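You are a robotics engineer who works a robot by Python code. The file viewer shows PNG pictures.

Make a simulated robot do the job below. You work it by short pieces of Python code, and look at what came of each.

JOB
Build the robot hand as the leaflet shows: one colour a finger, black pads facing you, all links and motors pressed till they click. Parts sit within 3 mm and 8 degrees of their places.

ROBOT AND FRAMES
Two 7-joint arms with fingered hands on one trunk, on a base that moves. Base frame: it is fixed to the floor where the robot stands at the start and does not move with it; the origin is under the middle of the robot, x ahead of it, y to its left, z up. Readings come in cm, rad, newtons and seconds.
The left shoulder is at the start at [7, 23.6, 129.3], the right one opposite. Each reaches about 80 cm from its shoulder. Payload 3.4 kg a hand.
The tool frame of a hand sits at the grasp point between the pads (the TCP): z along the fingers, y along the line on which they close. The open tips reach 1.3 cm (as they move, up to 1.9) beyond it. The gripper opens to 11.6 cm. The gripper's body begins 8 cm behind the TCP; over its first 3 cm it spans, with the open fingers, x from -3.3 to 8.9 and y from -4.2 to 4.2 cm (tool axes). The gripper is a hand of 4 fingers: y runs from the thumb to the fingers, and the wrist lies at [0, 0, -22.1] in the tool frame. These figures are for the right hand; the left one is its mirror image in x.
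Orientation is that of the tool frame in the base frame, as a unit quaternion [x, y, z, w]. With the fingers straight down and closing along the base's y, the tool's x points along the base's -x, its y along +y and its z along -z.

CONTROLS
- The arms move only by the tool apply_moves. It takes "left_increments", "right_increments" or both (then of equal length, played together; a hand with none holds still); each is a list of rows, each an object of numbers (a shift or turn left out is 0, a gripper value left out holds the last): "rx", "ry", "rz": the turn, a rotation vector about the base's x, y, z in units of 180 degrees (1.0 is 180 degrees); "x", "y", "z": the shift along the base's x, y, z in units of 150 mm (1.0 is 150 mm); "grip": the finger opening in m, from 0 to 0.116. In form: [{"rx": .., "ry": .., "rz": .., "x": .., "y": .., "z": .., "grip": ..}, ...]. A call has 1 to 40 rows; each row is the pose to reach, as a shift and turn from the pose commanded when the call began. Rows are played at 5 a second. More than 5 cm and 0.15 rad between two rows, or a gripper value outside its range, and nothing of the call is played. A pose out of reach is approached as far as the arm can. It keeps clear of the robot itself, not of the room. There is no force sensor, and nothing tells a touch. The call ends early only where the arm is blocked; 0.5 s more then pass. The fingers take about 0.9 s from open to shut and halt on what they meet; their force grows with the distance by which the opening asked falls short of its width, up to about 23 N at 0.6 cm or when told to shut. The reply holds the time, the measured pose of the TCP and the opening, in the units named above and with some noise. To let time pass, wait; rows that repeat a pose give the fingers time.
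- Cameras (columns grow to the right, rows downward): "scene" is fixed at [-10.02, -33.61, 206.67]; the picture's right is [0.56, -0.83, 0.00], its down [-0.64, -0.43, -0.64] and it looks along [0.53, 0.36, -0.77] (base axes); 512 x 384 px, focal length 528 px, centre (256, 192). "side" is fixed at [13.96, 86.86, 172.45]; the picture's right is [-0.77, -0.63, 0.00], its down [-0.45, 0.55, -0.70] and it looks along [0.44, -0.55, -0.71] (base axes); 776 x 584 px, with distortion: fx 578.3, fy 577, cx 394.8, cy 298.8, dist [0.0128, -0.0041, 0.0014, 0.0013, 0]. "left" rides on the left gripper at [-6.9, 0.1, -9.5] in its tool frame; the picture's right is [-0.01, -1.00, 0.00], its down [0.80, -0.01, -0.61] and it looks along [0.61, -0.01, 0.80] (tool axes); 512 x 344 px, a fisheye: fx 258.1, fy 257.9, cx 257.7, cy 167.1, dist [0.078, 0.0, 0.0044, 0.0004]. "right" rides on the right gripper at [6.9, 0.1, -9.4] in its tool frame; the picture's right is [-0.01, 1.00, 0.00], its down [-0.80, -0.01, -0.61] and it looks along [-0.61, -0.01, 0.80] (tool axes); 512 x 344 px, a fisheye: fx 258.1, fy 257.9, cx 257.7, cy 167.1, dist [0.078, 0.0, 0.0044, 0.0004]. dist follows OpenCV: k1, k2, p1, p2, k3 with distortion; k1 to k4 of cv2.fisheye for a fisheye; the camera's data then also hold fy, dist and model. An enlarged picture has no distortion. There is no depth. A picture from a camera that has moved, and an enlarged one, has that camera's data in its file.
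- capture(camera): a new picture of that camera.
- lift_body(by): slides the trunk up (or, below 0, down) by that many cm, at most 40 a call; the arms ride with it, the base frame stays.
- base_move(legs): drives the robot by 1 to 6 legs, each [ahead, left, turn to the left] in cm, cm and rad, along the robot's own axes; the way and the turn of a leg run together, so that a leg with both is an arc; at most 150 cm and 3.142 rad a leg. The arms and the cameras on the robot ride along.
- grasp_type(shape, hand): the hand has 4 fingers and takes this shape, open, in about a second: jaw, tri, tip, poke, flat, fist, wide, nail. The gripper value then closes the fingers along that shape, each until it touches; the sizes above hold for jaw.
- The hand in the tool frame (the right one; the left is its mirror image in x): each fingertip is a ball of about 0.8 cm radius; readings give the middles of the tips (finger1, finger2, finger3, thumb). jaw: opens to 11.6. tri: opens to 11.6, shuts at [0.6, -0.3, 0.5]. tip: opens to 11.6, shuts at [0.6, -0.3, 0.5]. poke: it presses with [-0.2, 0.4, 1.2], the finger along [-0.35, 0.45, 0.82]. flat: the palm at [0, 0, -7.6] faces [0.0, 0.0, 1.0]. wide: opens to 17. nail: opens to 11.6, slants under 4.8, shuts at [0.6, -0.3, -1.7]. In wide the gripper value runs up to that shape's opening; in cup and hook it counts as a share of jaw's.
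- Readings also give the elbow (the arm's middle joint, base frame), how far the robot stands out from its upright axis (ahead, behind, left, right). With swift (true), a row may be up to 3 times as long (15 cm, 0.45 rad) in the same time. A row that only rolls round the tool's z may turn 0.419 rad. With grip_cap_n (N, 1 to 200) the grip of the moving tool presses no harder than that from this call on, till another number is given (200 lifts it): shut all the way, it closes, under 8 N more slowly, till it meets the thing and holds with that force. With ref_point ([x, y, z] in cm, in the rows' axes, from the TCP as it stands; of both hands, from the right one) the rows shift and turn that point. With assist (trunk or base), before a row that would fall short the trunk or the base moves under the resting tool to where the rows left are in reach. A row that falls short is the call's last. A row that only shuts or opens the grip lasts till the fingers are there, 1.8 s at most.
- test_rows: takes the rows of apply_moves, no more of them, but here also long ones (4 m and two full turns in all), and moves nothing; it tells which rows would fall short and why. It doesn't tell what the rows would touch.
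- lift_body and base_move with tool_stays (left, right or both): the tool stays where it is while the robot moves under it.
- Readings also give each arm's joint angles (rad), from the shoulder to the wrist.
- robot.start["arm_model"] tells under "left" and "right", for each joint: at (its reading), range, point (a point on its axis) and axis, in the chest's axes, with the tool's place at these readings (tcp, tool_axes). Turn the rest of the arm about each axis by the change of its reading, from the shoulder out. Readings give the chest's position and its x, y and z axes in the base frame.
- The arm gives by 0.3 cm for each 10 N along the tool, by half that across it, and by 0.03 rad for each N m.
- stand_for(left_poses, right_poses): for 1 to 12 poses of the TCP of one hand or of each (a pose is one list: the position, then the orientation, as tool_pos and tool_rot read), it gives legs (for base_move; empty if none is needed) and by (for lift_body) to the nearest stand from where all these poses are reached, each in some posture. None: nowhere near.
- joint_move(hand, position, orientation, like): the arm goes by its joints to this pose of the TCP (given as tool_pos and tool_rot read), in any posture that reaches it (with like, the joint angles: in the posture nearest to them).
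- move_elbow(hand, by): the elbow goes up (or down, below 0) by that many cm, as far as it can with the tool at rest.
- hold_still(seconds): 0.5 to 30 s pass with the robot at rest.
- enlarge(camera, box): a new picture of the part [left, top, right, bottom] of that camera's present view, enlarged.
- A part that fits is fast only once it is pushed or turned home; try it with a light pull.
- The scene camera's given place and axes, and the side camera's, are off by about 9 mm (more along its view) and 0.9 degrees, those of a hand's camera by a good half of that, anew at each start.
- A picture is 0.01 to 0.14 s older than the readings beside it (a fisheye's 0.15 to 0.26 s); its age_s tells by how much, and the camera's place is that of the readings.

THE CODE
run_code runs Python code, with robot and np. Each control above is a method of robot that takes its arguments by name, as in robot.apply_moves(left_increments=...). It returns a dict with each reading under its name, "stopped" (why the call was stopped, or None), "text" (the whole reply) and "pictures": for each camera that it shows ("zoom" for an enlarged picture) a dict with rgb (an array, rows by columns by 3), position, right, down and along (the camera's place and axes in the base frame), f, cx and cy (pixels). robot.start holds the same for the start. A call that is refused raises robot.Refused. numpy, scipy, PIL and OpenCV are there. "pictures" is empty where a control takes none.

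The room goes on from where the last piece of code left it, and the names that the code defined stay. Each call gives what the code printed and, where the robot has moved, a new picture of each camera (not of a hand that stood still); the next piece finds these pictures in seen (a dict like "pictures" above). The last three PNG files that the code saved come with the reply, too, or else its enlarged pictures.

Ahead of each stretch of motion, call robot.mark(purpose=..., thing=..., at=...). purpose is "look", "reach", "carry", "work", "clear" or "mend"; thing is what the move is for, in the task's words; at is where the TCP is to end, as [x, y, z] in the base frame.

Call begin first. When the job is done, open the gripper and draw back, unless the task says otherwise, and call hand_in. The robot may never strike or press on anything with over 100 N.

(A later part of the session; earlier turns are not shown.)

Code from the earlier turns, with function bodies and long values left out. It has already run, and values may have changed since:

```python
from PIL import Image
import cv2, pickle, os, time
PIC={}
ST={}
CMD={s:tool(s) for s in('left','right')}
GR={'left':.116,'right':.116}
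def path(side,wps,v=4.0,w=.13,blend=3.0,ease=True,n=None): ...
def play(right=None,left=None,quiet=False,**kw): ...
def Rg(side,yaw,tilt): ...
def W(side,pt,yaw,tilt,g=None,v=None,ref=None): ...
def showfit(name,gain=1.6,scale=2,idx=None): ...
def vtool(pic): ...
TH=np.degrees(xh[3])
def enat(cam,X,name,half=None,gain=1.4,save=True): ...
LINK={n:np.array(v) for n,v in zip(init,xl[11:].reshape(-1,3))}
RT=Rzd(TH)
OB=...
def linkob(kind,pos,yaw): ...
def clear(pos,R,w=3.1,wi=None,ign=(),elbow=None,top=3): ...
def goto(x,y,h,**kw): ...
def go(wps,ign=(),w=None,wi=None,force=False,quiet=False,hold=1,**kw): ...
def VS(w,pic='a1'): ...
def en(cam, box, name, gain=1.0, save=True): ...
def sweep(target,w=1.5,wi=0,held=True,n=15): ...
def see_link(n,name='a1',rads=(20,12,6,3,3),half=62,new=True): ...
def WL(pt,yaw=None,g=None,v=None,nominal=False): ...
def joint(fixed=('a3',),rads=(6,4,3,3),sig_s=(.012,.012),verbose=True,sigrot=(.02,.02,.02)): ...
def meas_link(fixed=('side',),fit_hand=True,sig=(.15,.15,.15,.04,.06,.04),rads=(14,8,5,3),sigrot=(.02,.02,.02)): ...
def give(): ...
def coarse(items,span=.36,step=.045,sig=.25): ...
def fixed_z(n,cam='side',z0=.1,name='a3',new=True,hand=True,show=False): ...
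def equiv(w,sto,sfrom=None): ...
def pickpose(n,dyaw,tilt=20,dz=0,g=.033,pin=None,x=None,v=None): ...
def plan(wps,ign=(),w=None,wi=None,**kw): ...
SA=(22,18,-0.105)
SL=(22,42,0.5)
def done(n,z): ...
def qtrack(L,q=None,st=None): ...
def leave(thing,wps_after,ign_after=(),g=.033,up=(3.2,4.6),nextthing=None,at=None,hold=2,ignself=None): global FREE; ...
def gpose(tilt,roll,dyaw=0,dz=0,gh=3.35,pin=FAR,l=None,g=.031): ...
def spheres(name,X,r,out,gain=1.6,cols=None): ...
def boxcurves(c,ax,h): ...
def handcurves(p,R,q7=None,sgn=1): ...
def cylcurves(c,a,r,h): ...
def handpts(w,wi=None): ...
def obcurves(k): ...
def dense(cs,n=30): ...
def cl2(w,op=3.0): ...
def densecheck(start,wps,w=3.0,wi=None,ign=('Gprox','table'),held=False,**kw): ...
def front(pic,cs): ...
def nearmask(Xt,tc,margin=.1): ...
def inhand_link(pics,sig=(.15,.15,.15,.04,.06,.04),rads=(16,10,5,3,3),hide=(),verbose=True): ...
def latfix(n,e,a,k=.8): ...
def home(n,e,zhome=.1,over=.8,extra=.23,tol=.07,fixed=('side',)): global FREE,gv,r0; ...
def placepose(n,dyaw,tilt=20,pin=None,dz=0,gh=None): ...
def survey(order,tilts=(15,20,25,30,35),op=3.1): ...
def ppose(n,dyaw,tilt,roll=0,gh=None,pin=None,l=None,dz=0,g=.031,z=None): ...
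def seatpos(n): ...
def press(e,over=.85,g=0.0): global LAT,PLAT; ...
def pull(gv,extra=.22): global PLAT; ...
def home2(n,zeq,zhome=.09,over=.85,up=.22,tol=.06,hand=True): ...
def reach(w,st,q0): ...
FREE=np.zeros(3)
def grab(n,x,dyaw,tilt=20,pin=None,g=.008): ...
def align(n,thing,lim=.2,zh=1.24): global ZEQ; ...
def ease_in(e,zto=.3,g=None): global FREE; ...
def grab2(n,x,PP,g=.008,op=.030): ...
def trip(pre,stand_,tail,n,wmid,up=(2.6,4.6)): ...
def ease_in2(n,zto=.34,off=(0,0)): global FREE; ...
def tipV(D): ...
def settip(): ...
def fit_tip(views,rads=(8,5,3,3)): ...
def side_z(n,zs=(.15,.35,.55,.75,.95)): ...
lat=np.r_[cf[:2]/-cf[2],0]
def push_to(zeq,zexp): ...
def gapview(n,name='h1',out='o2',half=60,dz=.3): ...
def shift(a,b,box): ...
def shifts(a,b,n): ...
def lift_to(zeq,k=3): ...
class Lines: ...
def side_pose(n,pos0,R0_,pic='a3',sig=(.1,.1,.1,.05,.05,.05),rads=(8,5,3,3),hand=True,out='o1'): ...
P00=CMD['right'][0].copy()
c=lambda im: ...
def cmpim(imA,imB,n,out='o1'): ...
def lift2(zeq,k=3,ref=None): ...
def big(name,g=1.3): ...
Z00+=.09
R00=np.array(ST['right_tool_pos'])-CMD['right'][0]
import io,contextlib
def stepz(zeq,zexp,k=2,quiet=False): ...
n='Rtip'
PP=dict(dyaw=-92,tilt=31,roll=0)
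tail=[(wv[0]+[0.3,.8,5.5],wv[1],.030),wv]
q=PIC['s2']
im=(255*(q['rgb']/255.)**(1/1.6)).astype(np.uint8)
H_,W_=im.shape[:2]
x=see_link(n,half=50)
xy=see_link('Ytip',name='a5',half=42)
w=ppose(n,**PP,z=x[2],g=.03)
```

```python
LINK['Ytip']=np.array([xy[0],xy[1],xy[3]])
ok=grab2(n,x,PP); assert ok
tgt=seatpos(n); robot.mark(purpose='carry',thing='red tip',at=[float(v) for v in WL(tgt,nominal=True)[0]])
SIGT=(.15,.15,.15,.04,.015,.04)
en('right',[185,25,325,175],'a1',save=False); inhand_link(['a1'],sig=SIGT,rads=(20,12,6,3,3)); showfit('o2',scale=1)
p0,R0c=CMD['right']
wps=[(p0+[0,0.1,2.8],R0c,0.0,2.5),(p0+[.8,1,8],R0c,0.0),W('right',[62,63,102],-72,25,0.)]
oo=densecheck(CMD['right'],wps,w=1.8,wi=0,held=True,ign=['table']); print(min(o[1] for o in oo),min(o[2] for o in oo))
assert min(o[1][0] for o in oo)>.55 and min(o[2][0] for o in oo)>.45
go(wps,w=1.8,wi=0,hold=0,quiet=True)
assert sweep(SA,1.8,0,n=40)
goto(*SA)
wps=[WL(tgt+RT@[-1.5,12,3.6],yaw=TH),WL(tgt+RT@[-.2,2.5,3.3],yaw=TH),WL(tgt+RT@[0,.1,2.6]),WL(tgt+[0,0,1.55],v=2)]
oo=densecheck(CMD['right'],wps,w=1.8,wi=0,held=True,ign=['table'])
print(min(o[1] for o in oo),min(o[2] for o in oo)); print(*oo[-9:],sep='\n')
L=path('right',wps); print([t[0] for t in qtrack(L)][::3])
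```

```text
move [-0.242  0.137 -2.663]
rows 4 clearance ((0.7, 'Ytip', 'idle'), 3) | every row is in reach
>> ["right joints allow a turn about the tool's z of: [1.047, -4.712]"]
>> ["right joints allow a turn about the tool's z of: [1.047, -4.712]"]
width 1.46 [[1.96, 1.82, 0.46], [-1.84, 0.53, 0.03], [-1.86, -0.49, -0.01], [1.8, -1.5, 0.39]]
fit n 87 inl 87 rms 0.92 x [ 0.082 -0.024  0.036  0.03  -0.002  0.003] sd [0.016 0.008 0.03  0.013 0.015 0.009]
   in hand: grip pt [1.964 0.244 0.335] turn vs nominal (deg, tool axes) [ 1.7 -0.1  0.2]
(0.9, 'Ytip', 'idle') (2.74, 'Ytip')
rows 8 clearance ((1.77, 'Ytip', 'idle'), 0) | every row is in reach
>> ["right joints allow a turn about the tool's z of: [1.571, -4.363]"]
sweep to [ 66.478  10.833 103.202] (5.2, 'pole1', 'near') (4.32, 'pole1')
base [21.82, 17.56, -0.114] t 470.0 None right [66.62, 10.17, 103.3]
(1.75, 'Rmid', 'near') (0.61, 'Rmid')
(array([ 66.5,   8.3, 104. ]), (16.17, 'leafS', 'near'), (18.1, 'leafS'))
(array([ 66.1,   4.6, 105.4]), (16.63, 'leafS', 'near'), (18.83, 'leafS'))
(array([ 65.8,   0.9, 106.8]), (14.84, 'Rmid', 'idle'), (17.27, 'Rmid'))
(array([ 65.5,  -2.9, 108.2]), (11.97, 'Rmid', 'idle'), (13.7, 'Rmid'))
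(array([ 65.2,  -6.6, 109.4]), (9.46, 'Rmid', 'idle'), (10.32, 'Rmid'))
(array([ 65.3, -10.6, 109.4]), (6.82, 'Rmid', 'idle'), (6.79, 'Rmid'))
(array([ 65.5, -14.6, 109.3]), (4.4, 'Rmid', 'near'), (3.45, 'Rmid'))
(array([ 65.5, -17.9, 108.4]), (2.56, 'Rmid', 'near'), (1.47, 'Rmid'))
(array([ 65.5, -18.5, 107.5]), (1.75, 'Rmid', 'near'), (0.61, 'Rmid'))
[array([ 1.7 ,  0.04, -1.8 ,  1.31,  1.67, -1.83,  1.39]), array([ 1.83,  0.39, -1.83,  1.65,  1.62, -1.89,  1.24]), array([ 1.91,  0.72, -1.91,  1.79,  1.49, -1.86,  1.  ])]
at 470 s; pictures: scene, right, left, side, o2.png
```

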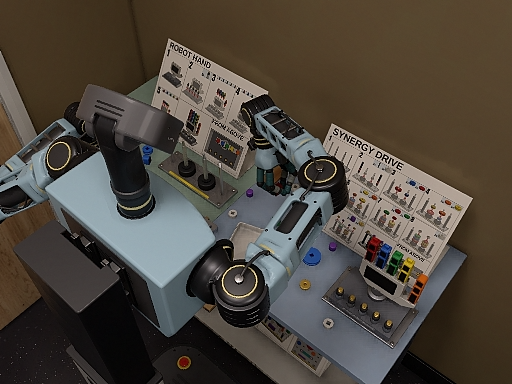

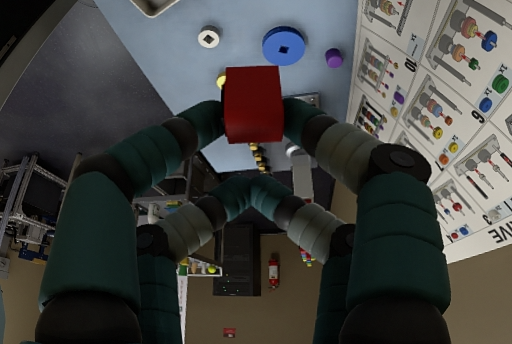

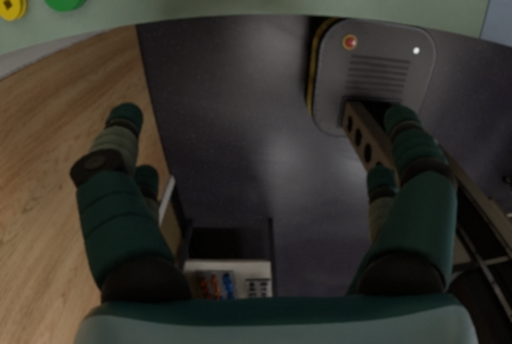

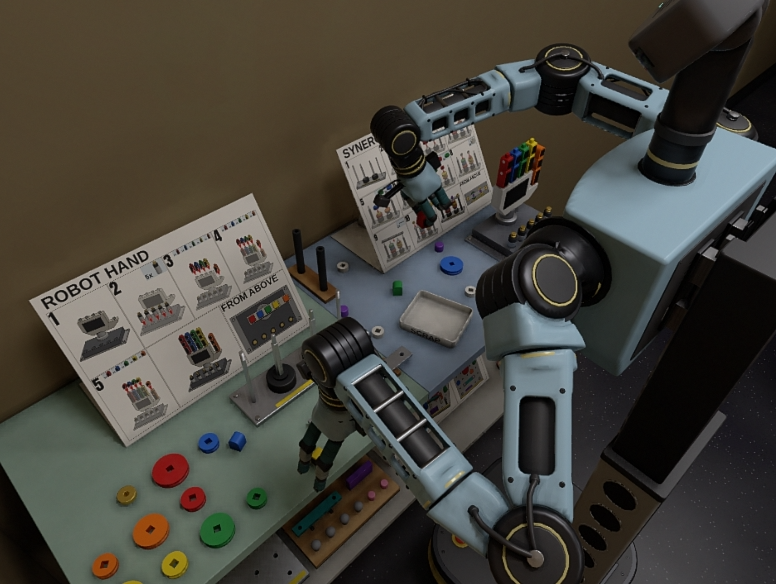

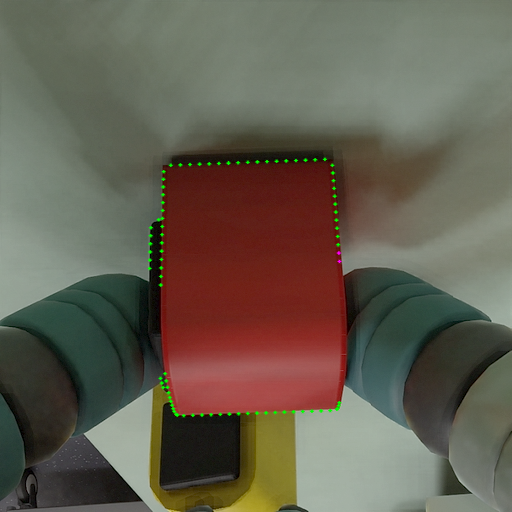

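```python
print(robot.start['arm_model']['right']['range'])
w0=WL(tgt+RT@[-1.5,12,3.4],yaw=TH); w0=(w0[0],Rg('right',TH-90,27),0.,None)
wps[0]=w0
oo=densecheck(CMD['right'],wps,w=1.8,wi=0,held=True,ign=['table'])
assert min(o[1][0] for o in oo)>.6 and min(o[2][0] for o in oo)>.45
go(wps,w=1.8,wi=0,hold=2)
e,a=meas_link(sig=SIGT)
```

```text
[[-1.15192, 2.96706], [-0.40143, 2.56563], [-2.56563, 2.56563], [0.03491, 2.51327], [-2.86234, 2.86234], [-2.00713, 2.00713], [-3.00197, 3.00197]]
rows 11 clearance ((1.75, 'Rmid', 'near'), 8) | every row is in reach
>> ["right joints allow a turn about the tool's z of: [2.094, -3.84]"]
right pos [ 65.67 -18.5  107.38] err [ 0.18 -0.02 -0.13] roterr deg [0.08 0.09 0.08] w 1.47 
   tips [[1.91, 1.68, 0.54], [-1.84, 0.53, 0.03], [-1.86, -0.49, -0.01], [1.8, -1.5, 0.39]] 
   q [2.004, 0.796, -2.082, 1.819, 1.478, -1.737, 0.932] elbow [43.79, -26.61, 133.04]
t 472.3 base [21.82, 17.56, -0.114] chest [22.08, 17.68, 125.72] stopped None
fit n 83 inl 83 rms 0.71 x [ 0.013 -0.013 -0.036  0.005 -0.003  0.   ] sd [0.016 0.008 0.029 0.013 0.015 0.009]
   in hand: grip pt [1.977 0.23  0.299] turn vs nominal (deg, tool axes) [ 2.  -0.3  0.2]
fit n 523 inl 521 rms 0.66 x [ 0.002 -0.001  0.     0.006 -0.227 -0.058] sd [0.001 0.001 0.001 0.013 0.016 0.025]
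   hand only: link-seat [ 0.027 -0.117  1.249]
JOINT link-seat [ 0.025 -0.092  1.273] turn [-0.8  0.5 -0.2] sd [0.007 0.027 0.018] [0.9 0.4 0.6] scales [-0.004 -0.004] fixed off [ 0.026  0.025 -0.002] grip pt [2.015 0.234 0.233] vis-cmd [ 0.039 -0.172 -0.343]
at 472 s; pictures: scene, right, side, o1.png
```

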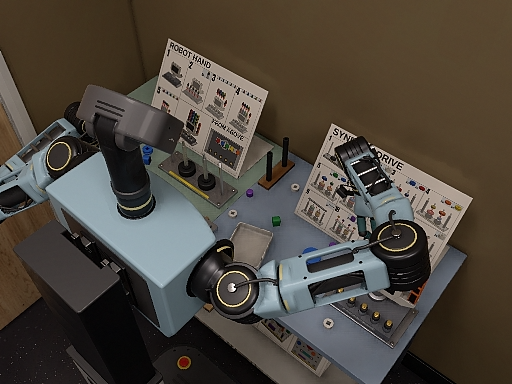

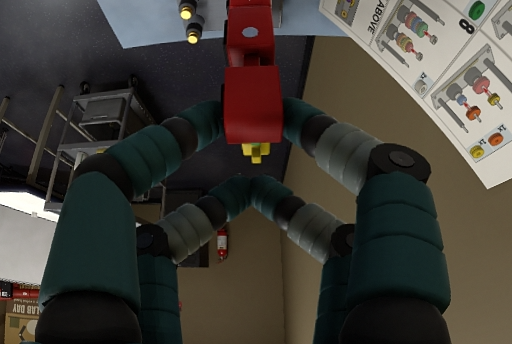

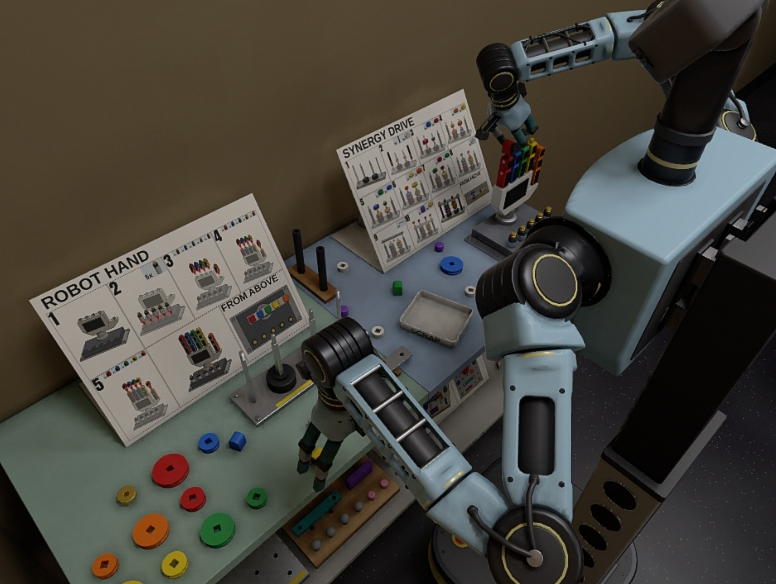

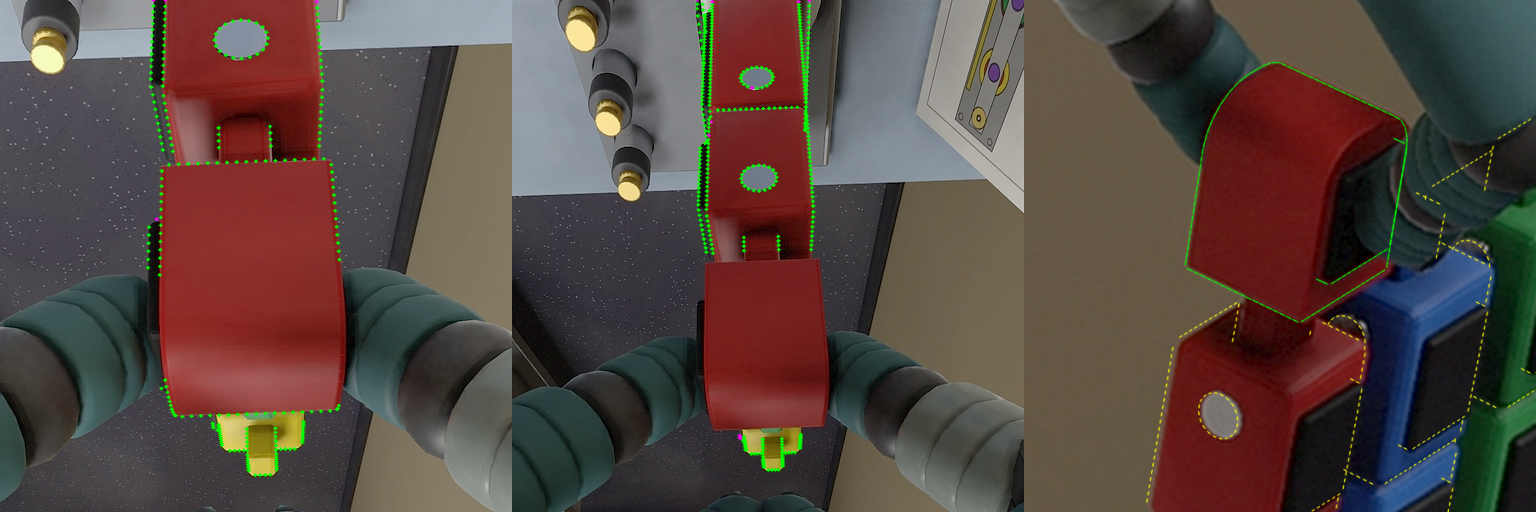

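```python
zfree=fixed_z(n,z0=1.27); print(zfree)
def latvec():
    z=CMD['right'][1][:,2]; cf=.015*np.array([0,0,-1.])+.015*z*(-z[2]); return np.r_[cf[:2]/-cf[2],0]
def onto(n,thing,zto=.45,zfree=None):
    global P00,Z00,R00,lat,FREE
    tgt=seatpos(n); robot.mark(purpose='work',thing=thing,at=[float(v) for v in VS(WL(tgt+[0,0,.18]))[0]])
    FREE=vtool('a1')[0]-CMD['right'][0]; R00=np.array(ST['right_tool_pos'])-CMD['right'][0]
    L=[VS(WL(tgt+[0,0,z]))[:2]+(GR['right'],) for z in (1.2,1.12,.9,.65,zto,zto)]
    play(right=L,quiet=True); P00=CMD['right'][0].copy(); Z00=zto+(0 if zfree is None else zfree-e[2]); lat=latvec()
    g=np.array(ST['right_tool_pos'])-CMD['right'][0]-R00; zs=side_z(n); print('zeq %.2f z %.3f F(cam) %.1f F(give) %.1f'%(Z00,zs,(zs-Z00)/.0345,g[2]/.03),g); return zs
zs=onto(n,'red tip',.42,zfree)
e,a=meas_link(sig=SIGT)
```

```text
side z of Rtip: 1.328 +-0.016 (u -0.031, n 94)
1.3279358646484483
>> ["right joints allow a turn about the tool's z of: [2.094, -3.84]"]
side z of Rtip: 0.776 +-0.016 (u -0.033, n 91) score 80.3
zeq 0.48 z 0.776 F(cam) 8.7 F(give) 8.9 [-0.211  0.128  0.268]
fit n 83 inl 83 rms 0.71 x [-0.066  0.005  0.055 -0.013 -0.006  0.004] sd [0.016 0.007 0.029 0.014 0.014 0.009]
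   in hand: grip pt [1.949 0.239 0.288] turn vs nominal (deg, tool axes) [ 1.5 -1.5  0.6]
fit n 618 inl 618 rms 0.65 x [ 0.002  0.001 -0.001  0.121 -0.189 -0.007] sd [0.001 0.001 0.001 0.013 0.014 0.02 ]
   hand only: link-seat [0.01  0.002 0.797]
JOINT link-seat [ 0.008 -0.043  0.775] turn [-1.4 -0.7 -0.4] sd [0.007 0.026 0.018] [0.9 0.4 0.6] scales [ 0.002 -0.004] fixed off [0.026 0.025 0.003] grip pt [1.955 0.238 0.294] vis-cmd [ 0.02  -0.086  0.033]
at 474 s; pictures: scene, right, side, o1.png
```

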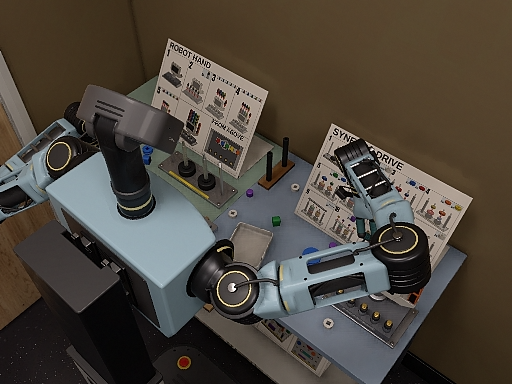

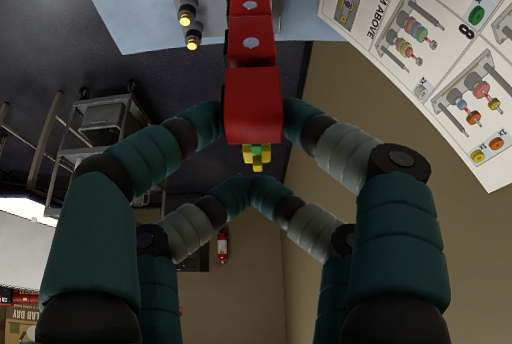

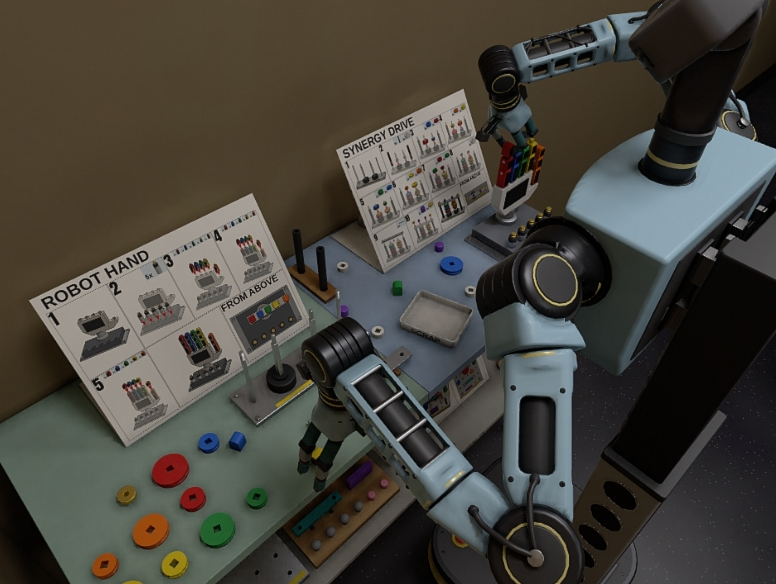

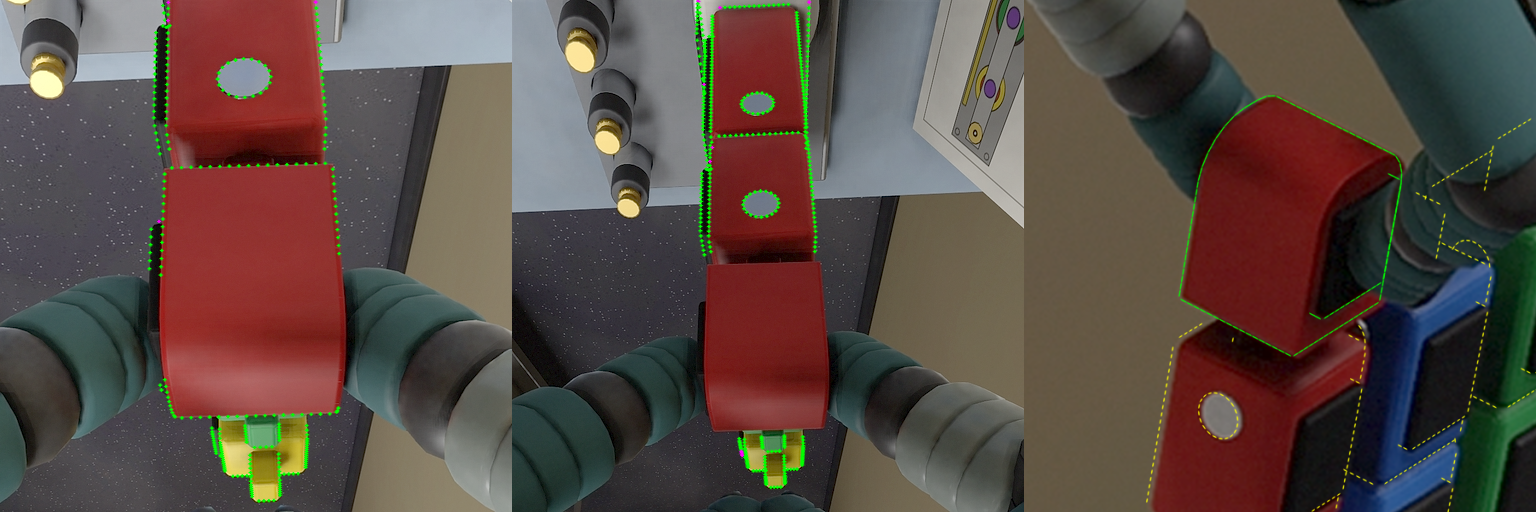

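```python
def pressto(zeq,zexp=.17,k=4):
    p,R=CMD['right']; t=P00+[0,0,zeq-Z00]+lat*.85*max(0,zexp-zeq)
    play(right=[(p+(t-p)*f,R,0.) for f in list(np.linspace(1/k,1,k))+[1]],quiet=True)
    g=np.array(ST['right_tool_pos'])-CMD['right'][0]-R00; zs=side_z(n,zs=(.15,.35,.55)); print('zeq %.2f z %.3f F(cam) %.1f F(give) %.1f'%(zeq,zs,(zs-zeq)/.0345,g[2]/.03),g,ST['right_width']); return zs
z=pressto(-.85)
imP=PIC['a3']['rgb'].copy()
e,a=meas_link(sig=SIGT); hP=PIC['a1']['rgb'].copy()
en('right',[215,30,295,100],'h1',save=False); hP2=PIC['h1']['rgb'].copy(); Image.fromarray(big('h1',1.5)).save('o2.png')
```

```text
>> ["right joints allow a turn about the tool's z of: [2.094, -3.84]"]
side z of Rtip: 0.167 +-0.019 (u -0.036, n 59) score 59.0
zeq -0.85 z 0.167 F(cam) 29.5 F(give) 28.4 [-0.109  0.323  0.853] 1.49
fit n 84 inl 83 rms 0.56 x [-0.043  0.016 -0.129 -0.001 -0.003 -0.011] sd [0.016 0.007 0.027 0.013 0.014 0.009]
   in hand: grip pt [1.911 0.253 0.165] turn vs nominal (deg, tool axes) [ 1.6 -2.7  0.1]
fit n 674 inl 671 rms 0.67 x [ 0.     0.    -0.001  0.051 -0.223 -0.085] sd [0.001 0.001 0.001 0.012 0.012 0.019]
   hand only: link-seat [ 0.015 -0.04   0.145]
JOINT link-seat [ 0.016 -0.041  0.137] turn [-1.3 -0.8  0. ] sd [0.007 0.03  0.022] [1.  0.4 0.6] scales [ 0.004 -0.002] fixed off [ 0.025  0.026 -0.003] grip pt [1.915 0.255 0.17 ] vis-cmd [0.009 0.1   0.586]
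at 475 s; pictures: scene, right, side, o1.png, o2.png
```

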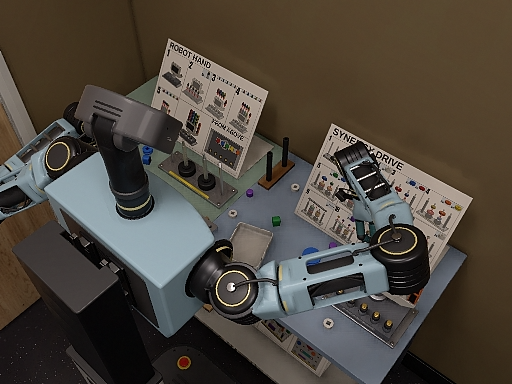

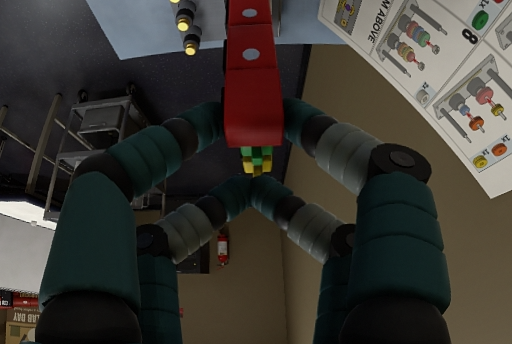

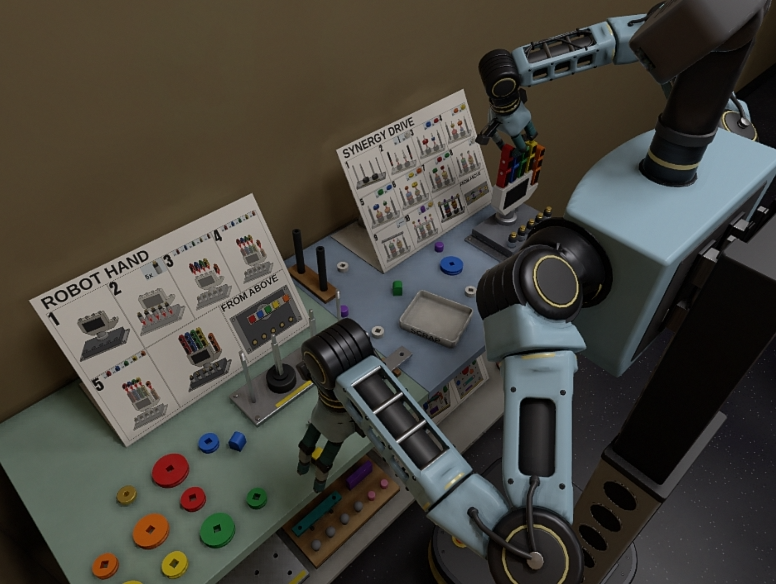

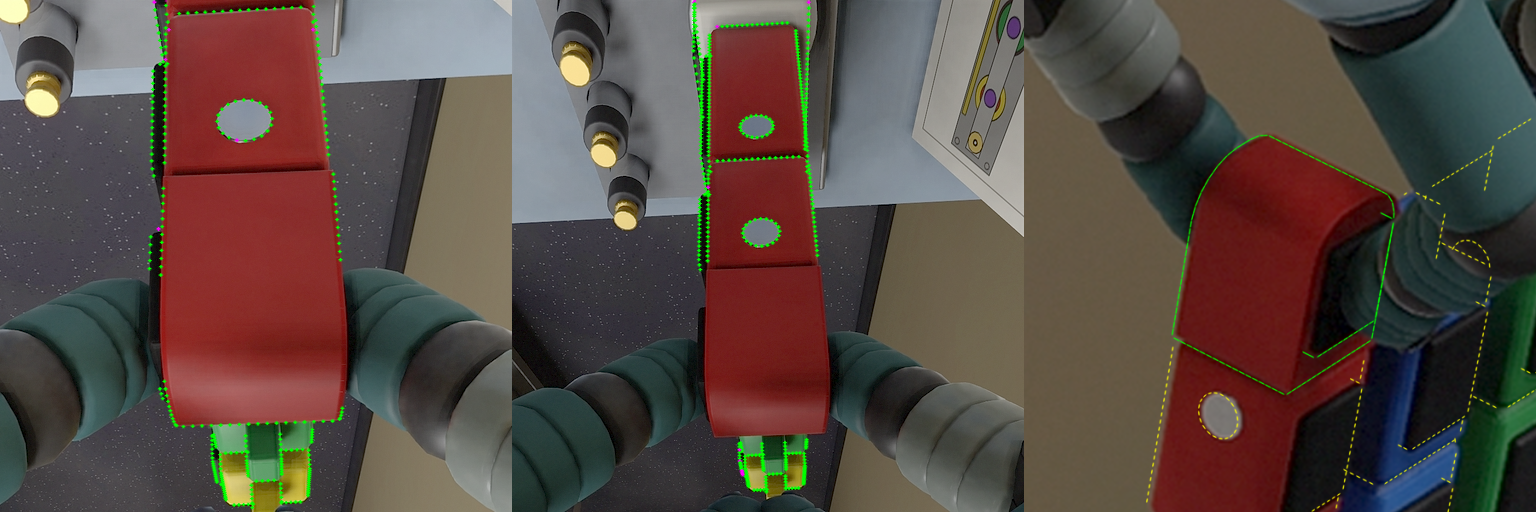

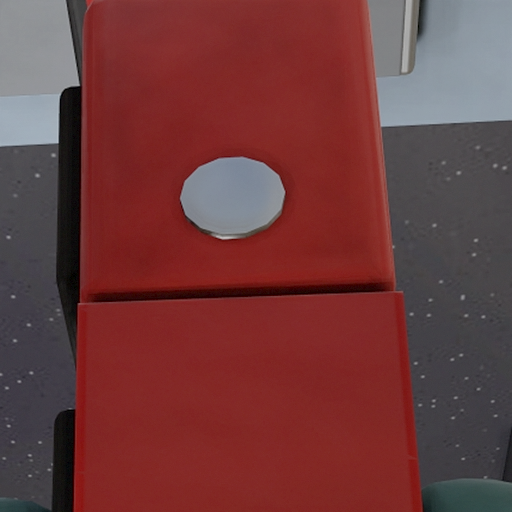

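```python
def pullto(zeq,k=4):
    p,R=CMD['right']; t=P00+[0,0,zeq-Z00]
    play(right=[(p+(t-p)*f,R,0.) for f in list(np.linspace(1/k,1,k))+[1]],quiet=True)
    g=np.array(ST['right_tool_pos'])-CMD['right'][0]-R00; zs=side_z(n,zs=(.15,.35,.55)); print('zeq %.2f z %.3f F(cam) %.1f F(give) %.1f'%(zeq,zs,(zs-zeq)/.0345,g[2]/.03),g); return zs
z=pullto(.31)
imU=PIC['a3']['rgb'].copy()
e,a=meas_link(sig=SIGT)
en('right',[215,30,295,100],'h1',save=False); hU2=PIC['h1']['rgb'].copy()
Image.fromarray(np.hstack([(255*(v/255.)**(1/1.5)).astype(np.uint8) for v in (hP2,hU2)])).save('o2.png')
cmpim(imP,imU,n,'o3')
```

```text
>> ["right joints allow a turn about the tool's z of: [2.094, -3.84]"]
side z of Rtip: 0.179 +-0.019 (u -0.020, n 63) score 63.0
zeq 0.31 z 0.179 F(cam) -3.8 F(give) -5.9 [-0.151 -0.082 -0.177]
fit n 84 inl 84 rms 0.57 x [ 0.092  0.054  0.08   0.007 -0.004  0.012] sd [0.016 0.007 0.029 0.012 0.014 0.009]
   in hand: grip pt [2.007 0.309 0.25 ] turn vs nominal (deg, tool axes) [ 2.1 -2.8  0.7]
fit n 673 inl 670 rms 0.69 x [ 0.001 -0.001 -0.002 -0.019 -0.251 -0.1  ] sd [0.001 0.001 0.001 0.013 0.013 0.019]
   hand only: link-seat [ 0.019 -0.031  0.151]
JOINT link-seat [ 0.016 -0.028  0.151] turn [-1.3 -0.1 -0.7] sd [0.007 0.029 0.021] [1.  0.4 0.6] scales [ 0.002 -0.002] fixed off [ 0.026  0.025 -0.003] grip pt [2.011 0.31  0.252] vis-cmd [-0.03  -0.14  -0.439]
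pad corner 400 330 [-0.041  0.026] 0.995
top 424 269 [-0.066  0.041] 0.969
top back 396 253 [-0.966  0.465] 0.972
mid pad top 407 351 [-0.056 -0.032] 0.993
at 476 s; pictures: scene, side, o1.png, o2.png, o3.png
```

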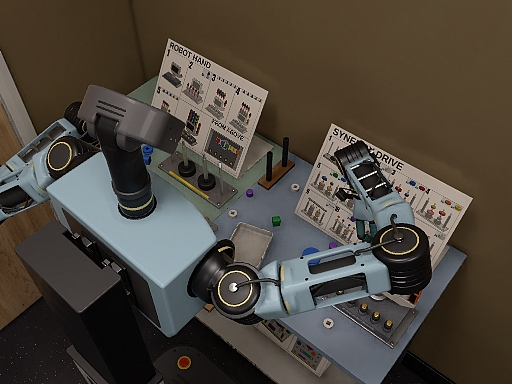

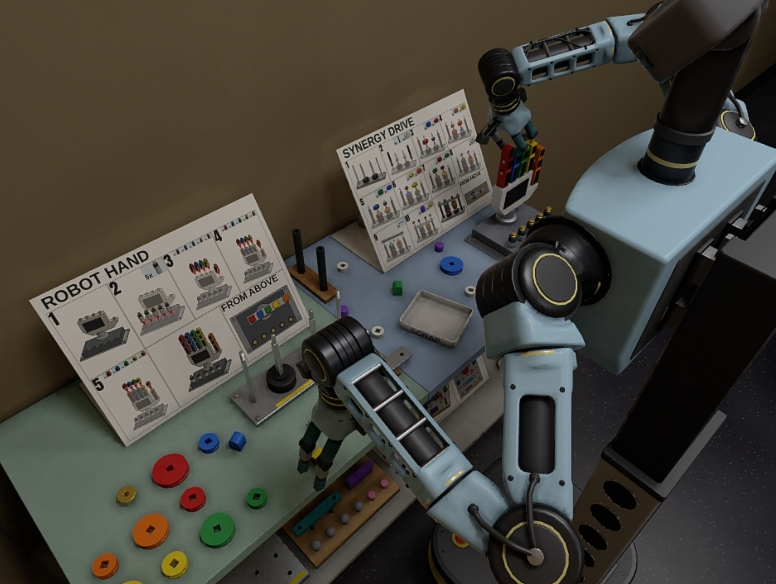

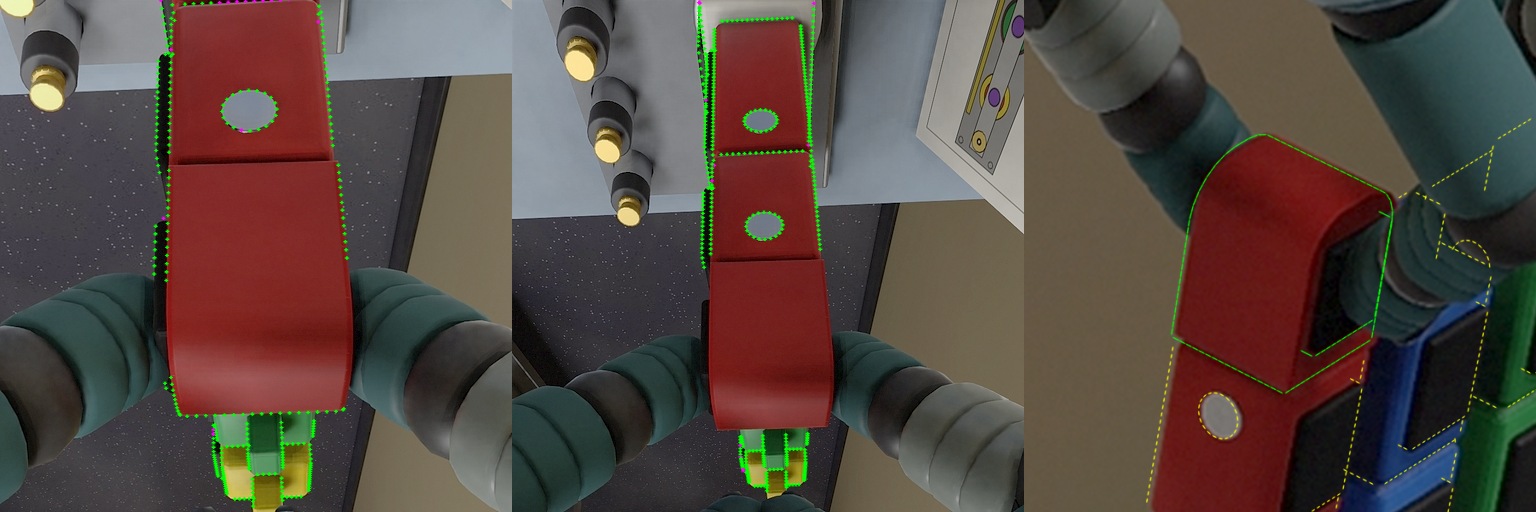

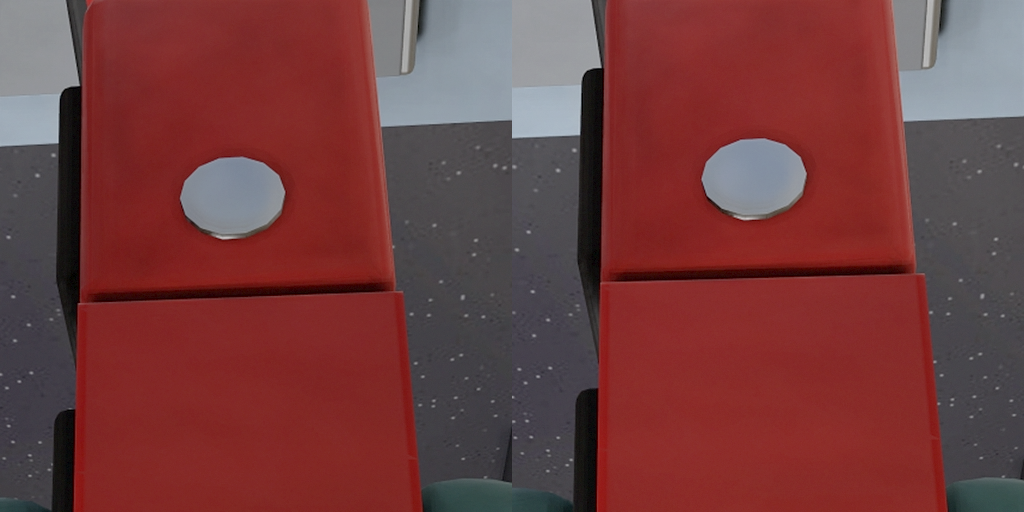

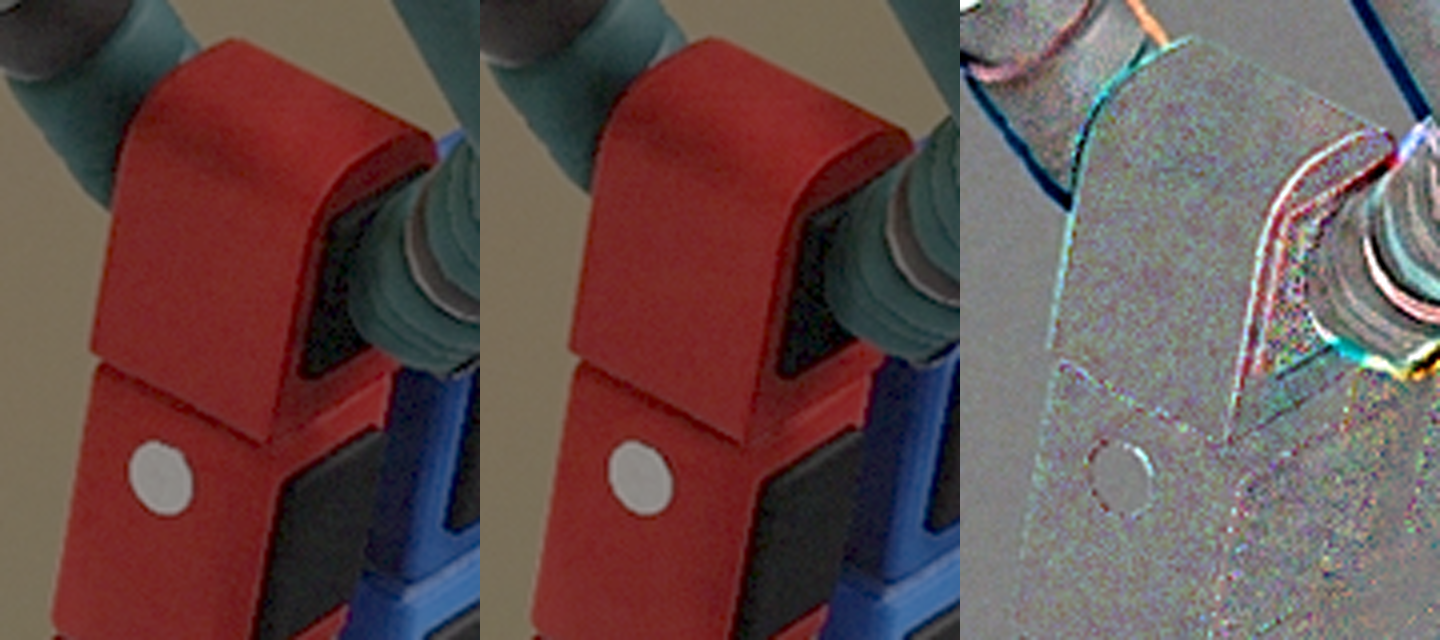

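```python
z=pullto(.54,k=2)
imL=PIC['a3']['rgb'].copy()
en('right',[215,30,295,100],'h1',save=False); hL2=PIC['h1']['rgb'].copy()
Image.fromarray(np.hstack([(255*(v/255.)**(1/1.5)).astype(np.uint8) for v in (hU2,hL2)])).save('o2.png')
cmpim(imU,imL,n,'o3')
```

```text
>> ["right joints allow a turn about the tool's z of: [2.094, -3.84]"]
side z of Rtip: 0.401 +-0.016 (u -0.025, n 94) score 83.5
zeq 0.54 z 0.401 F(cam) -4.0 F(give) -5.2 [-0.221 -0.082 -0.157]
pad corner 400 330 [0.034 0.228] 0.942
top 424 269 [0.037 0.235] 0.989
top back fail
mid pad top 407 351 [-0.117 -0.082] 0.981
at 477 s; pictures: scene, side, o2.png, o3.png
```

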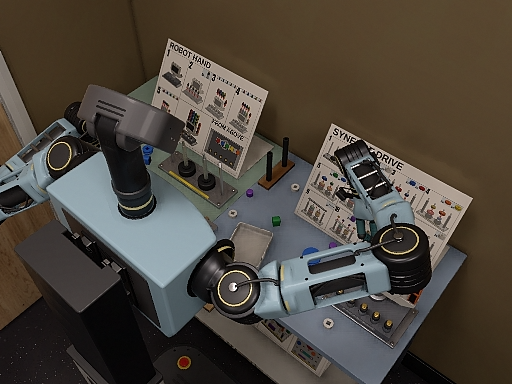

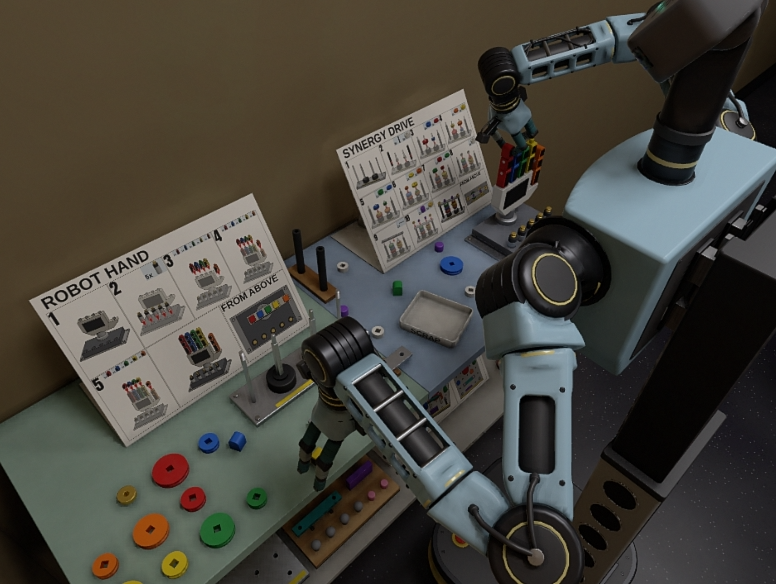

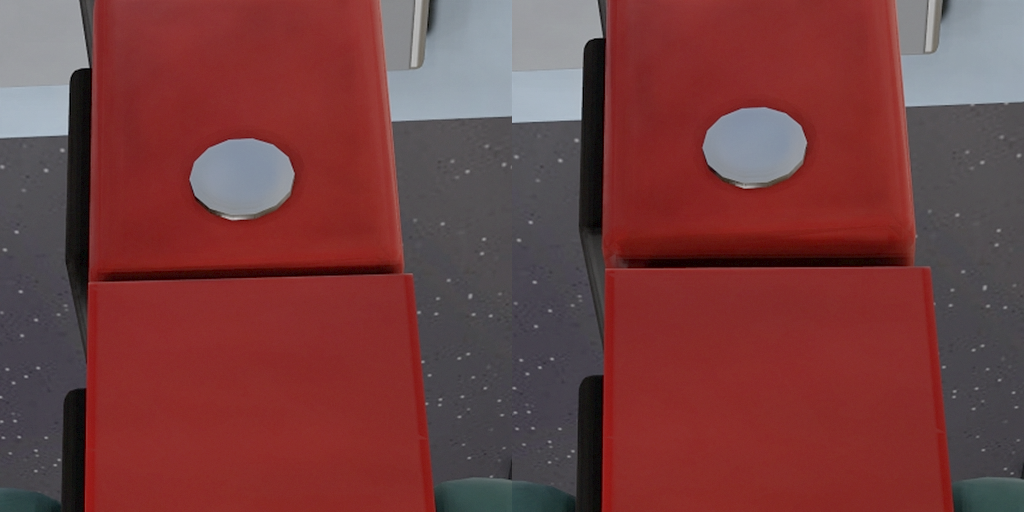

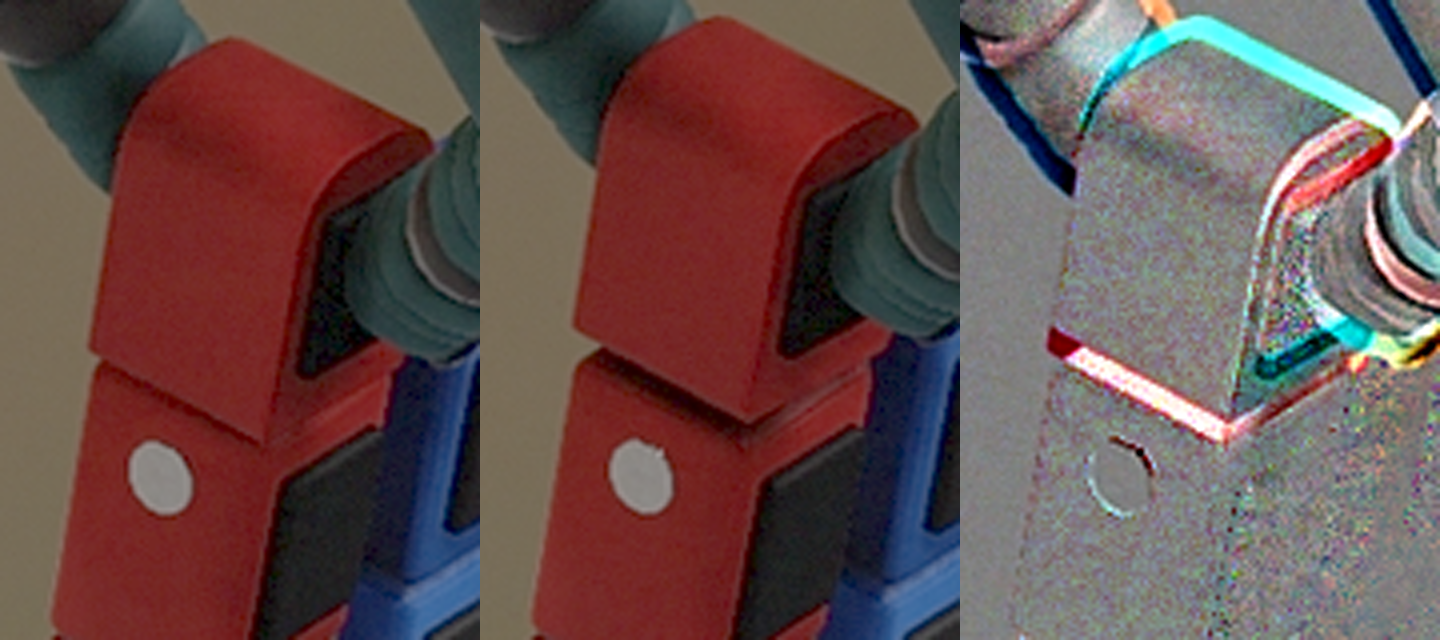

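```python
robot.mark(purpose='mend',thing='red tip',at=[float(v) for v in P00+[0,0,1.35-Z00]])
p,R=CMD['right']; t=P00+[0,0,1.35-Z00]
play(right=[(p+(t-p)*f,R,0.) for f in (.5,1,1)],quiet=True)
print('give',np.array(ST['right_tool_pos'])-CMD['right'][0]-R00)
e,a=meas_link(sig=SIGT); zfree=fixed_z(n,z0=1.35)
```

```text
>> ["right joints allow a turn about the tool's z of: [2.094, -3.84]"]
give [-0.231  0.048  0.083]
fit n 86 inl 86 rms 0.58 x [-0.028 -0.002 -0.02   0.013 -0.003 -0.016] sd [0.016 0.007 0.029 0.012 0.014 0.009]
   in hand: grip pt [1.983 0.308 0.232] turn vs nominal (deg, tool axes) [ 3.  -2.8 -0.2]
fit n 541 inl 540 rms 0.64 x [ 0.002 -0.001 -0.     0.058 -0.182 -0.   ] sd [0.001 0.001 0.001 0.013 0.016 0.025]
   hand only: link-seat [-0.085  0.064  1.437]
JOINT link-seat [-0.09   0.039  1.43 ] turn [-1.8  1.1 -0.4] sd [0.007 0.026 0.018] [0.9 0.3 0.5] scales [ 0.002 -0.003] fixed off [ 0.026  0.027 -0.004] grip pt [1.975 0.307 0.248] vis-cmd [-0.081 -0.024 -0.22 ]
   side z of Rtip: 1.397 +-0.016 (u -0.030, n 86)
at 479 s; pictures: scene, right, side, o1.png
```

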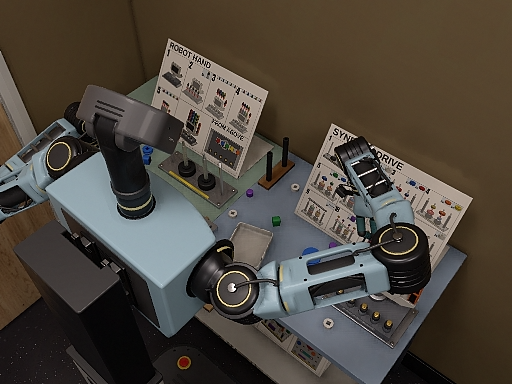

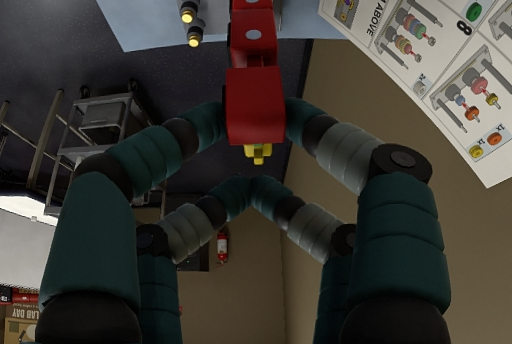

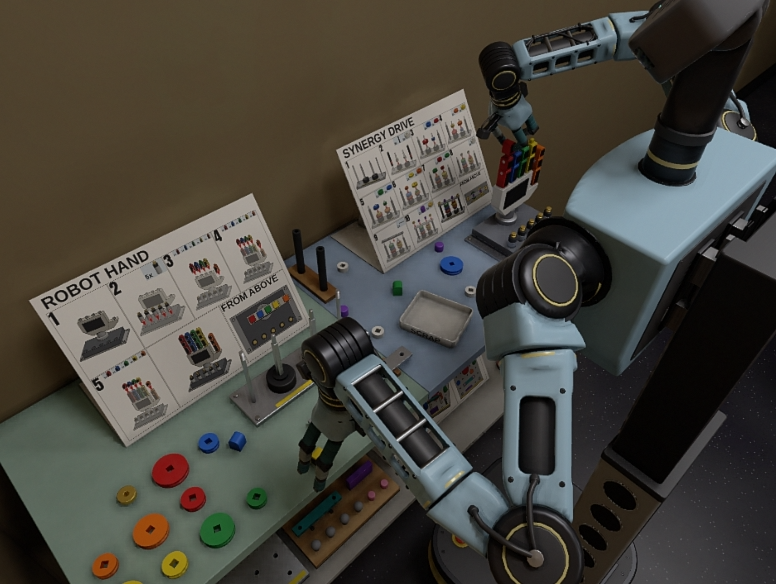

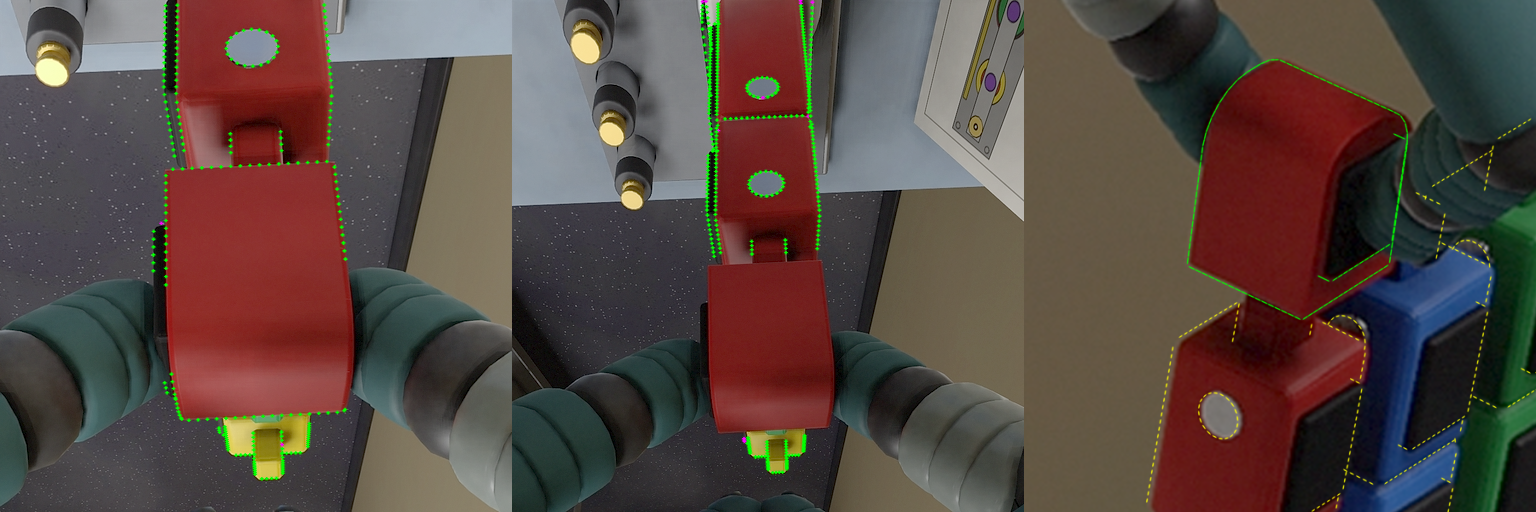

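```python
def stepz(zeq,zexp,k=1,rows=1):
    p,R=CMD['right']; t=P00+[0,0,zeq-Z00]+lat*.85*max(0,zexp-zeq)
    with contextlib.redirect_stdout(io.StringIO()):
        play(right=[(p+(t-p)*f,R,0.) for f in np.linspace(1/k,1,k)],quiet=True)
        g=np.array(ST['right_tool_pos'])-CMD['right'][0]-R00; zs=side_z(n,zs=np.arange(.15,1.3,.2))
    print('zeq %.2f z %.3f  F(cam) %.1f  F(give) %.1f  lat %s'%(zeq,zs,(zs-zeq)/.0345,g[2]/.03,g[:2].round(2))); return zs
z=onto(n,'red tip',.55,zfree)
for zq in (.3,.15,0,-.15,-.3,-.5):
    z=stepz(zq,max(.17,z-.15))
e,a=meas_link(sig=SIGT)
```

```text
>> ["right joints allow a turn about the tool's z of: [2.094, -3.84]"]
side z of Rtip: 0.803 +-0.016 (u -0.014, n 90) score 81.3
zeq 0.52 z 0.803 F(cam) 8.3 F(give) 4.8 [0.049 0.155 0.145]
zeq 0.30 z 0.736  F(cam) 12.6  F(give) 10.1  lat [-0.03  0.19]
zeq 0.15 z 0.647  F(cam) 14.4  F(give) 12.1  lat [-0.04  0.26]
zeq 0.00 z 0.569  F(cam) 16.5  F(give) 11.7  lat [-0.04  0.14]
zeq -0.15 z 0.276  F(cam) 12.3  F(give) 4.4  lat [-0.11  0.21]
zeq -0.30 z 0.195  F(cam) 14.3  F(give) 8.4  lat [0.03 0.11]
zeq -0.50 z 0.180  F(cam) 19.7  F(give) 14.1  lat [0.02 0.16]
fit n 86 inl 86 rms 0.69 x [-0.072  0.023 -0.049  0.002 -0.003 -0.011] sd [0.017 0.007 0.03  0.011 0.014 0.009]
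   in hand: grip pt [1.903 0.329 0.199] turn vs nominal (deg, tool axes) [ 3.3 -3.2 -0.7]
fit n 685 inl 679 rms 0.73 x [ 0.001 -0.001 -0.001 -0.012 -0.258 -0.072] sd [0.001 0.001 0.001 0.012 0.015 0.02 ]
   hand only: link-seat [ 0.019 -0.014  0.154]
JOINT link-seat [0.015 0.01  0.165] turn [-0.3  0.2  0.4] sd [0.007 0.03  0.023] [1.  0.3 0.6] scales [ 0.001 -0.002] fixed off [ 0.023  0.023 -0.001] grip pt [1.927 0.332 0.168] vis-cmd [-0.083  0.134  0.315]
at 483 s; pictures: scene, right, side, o1.png
```

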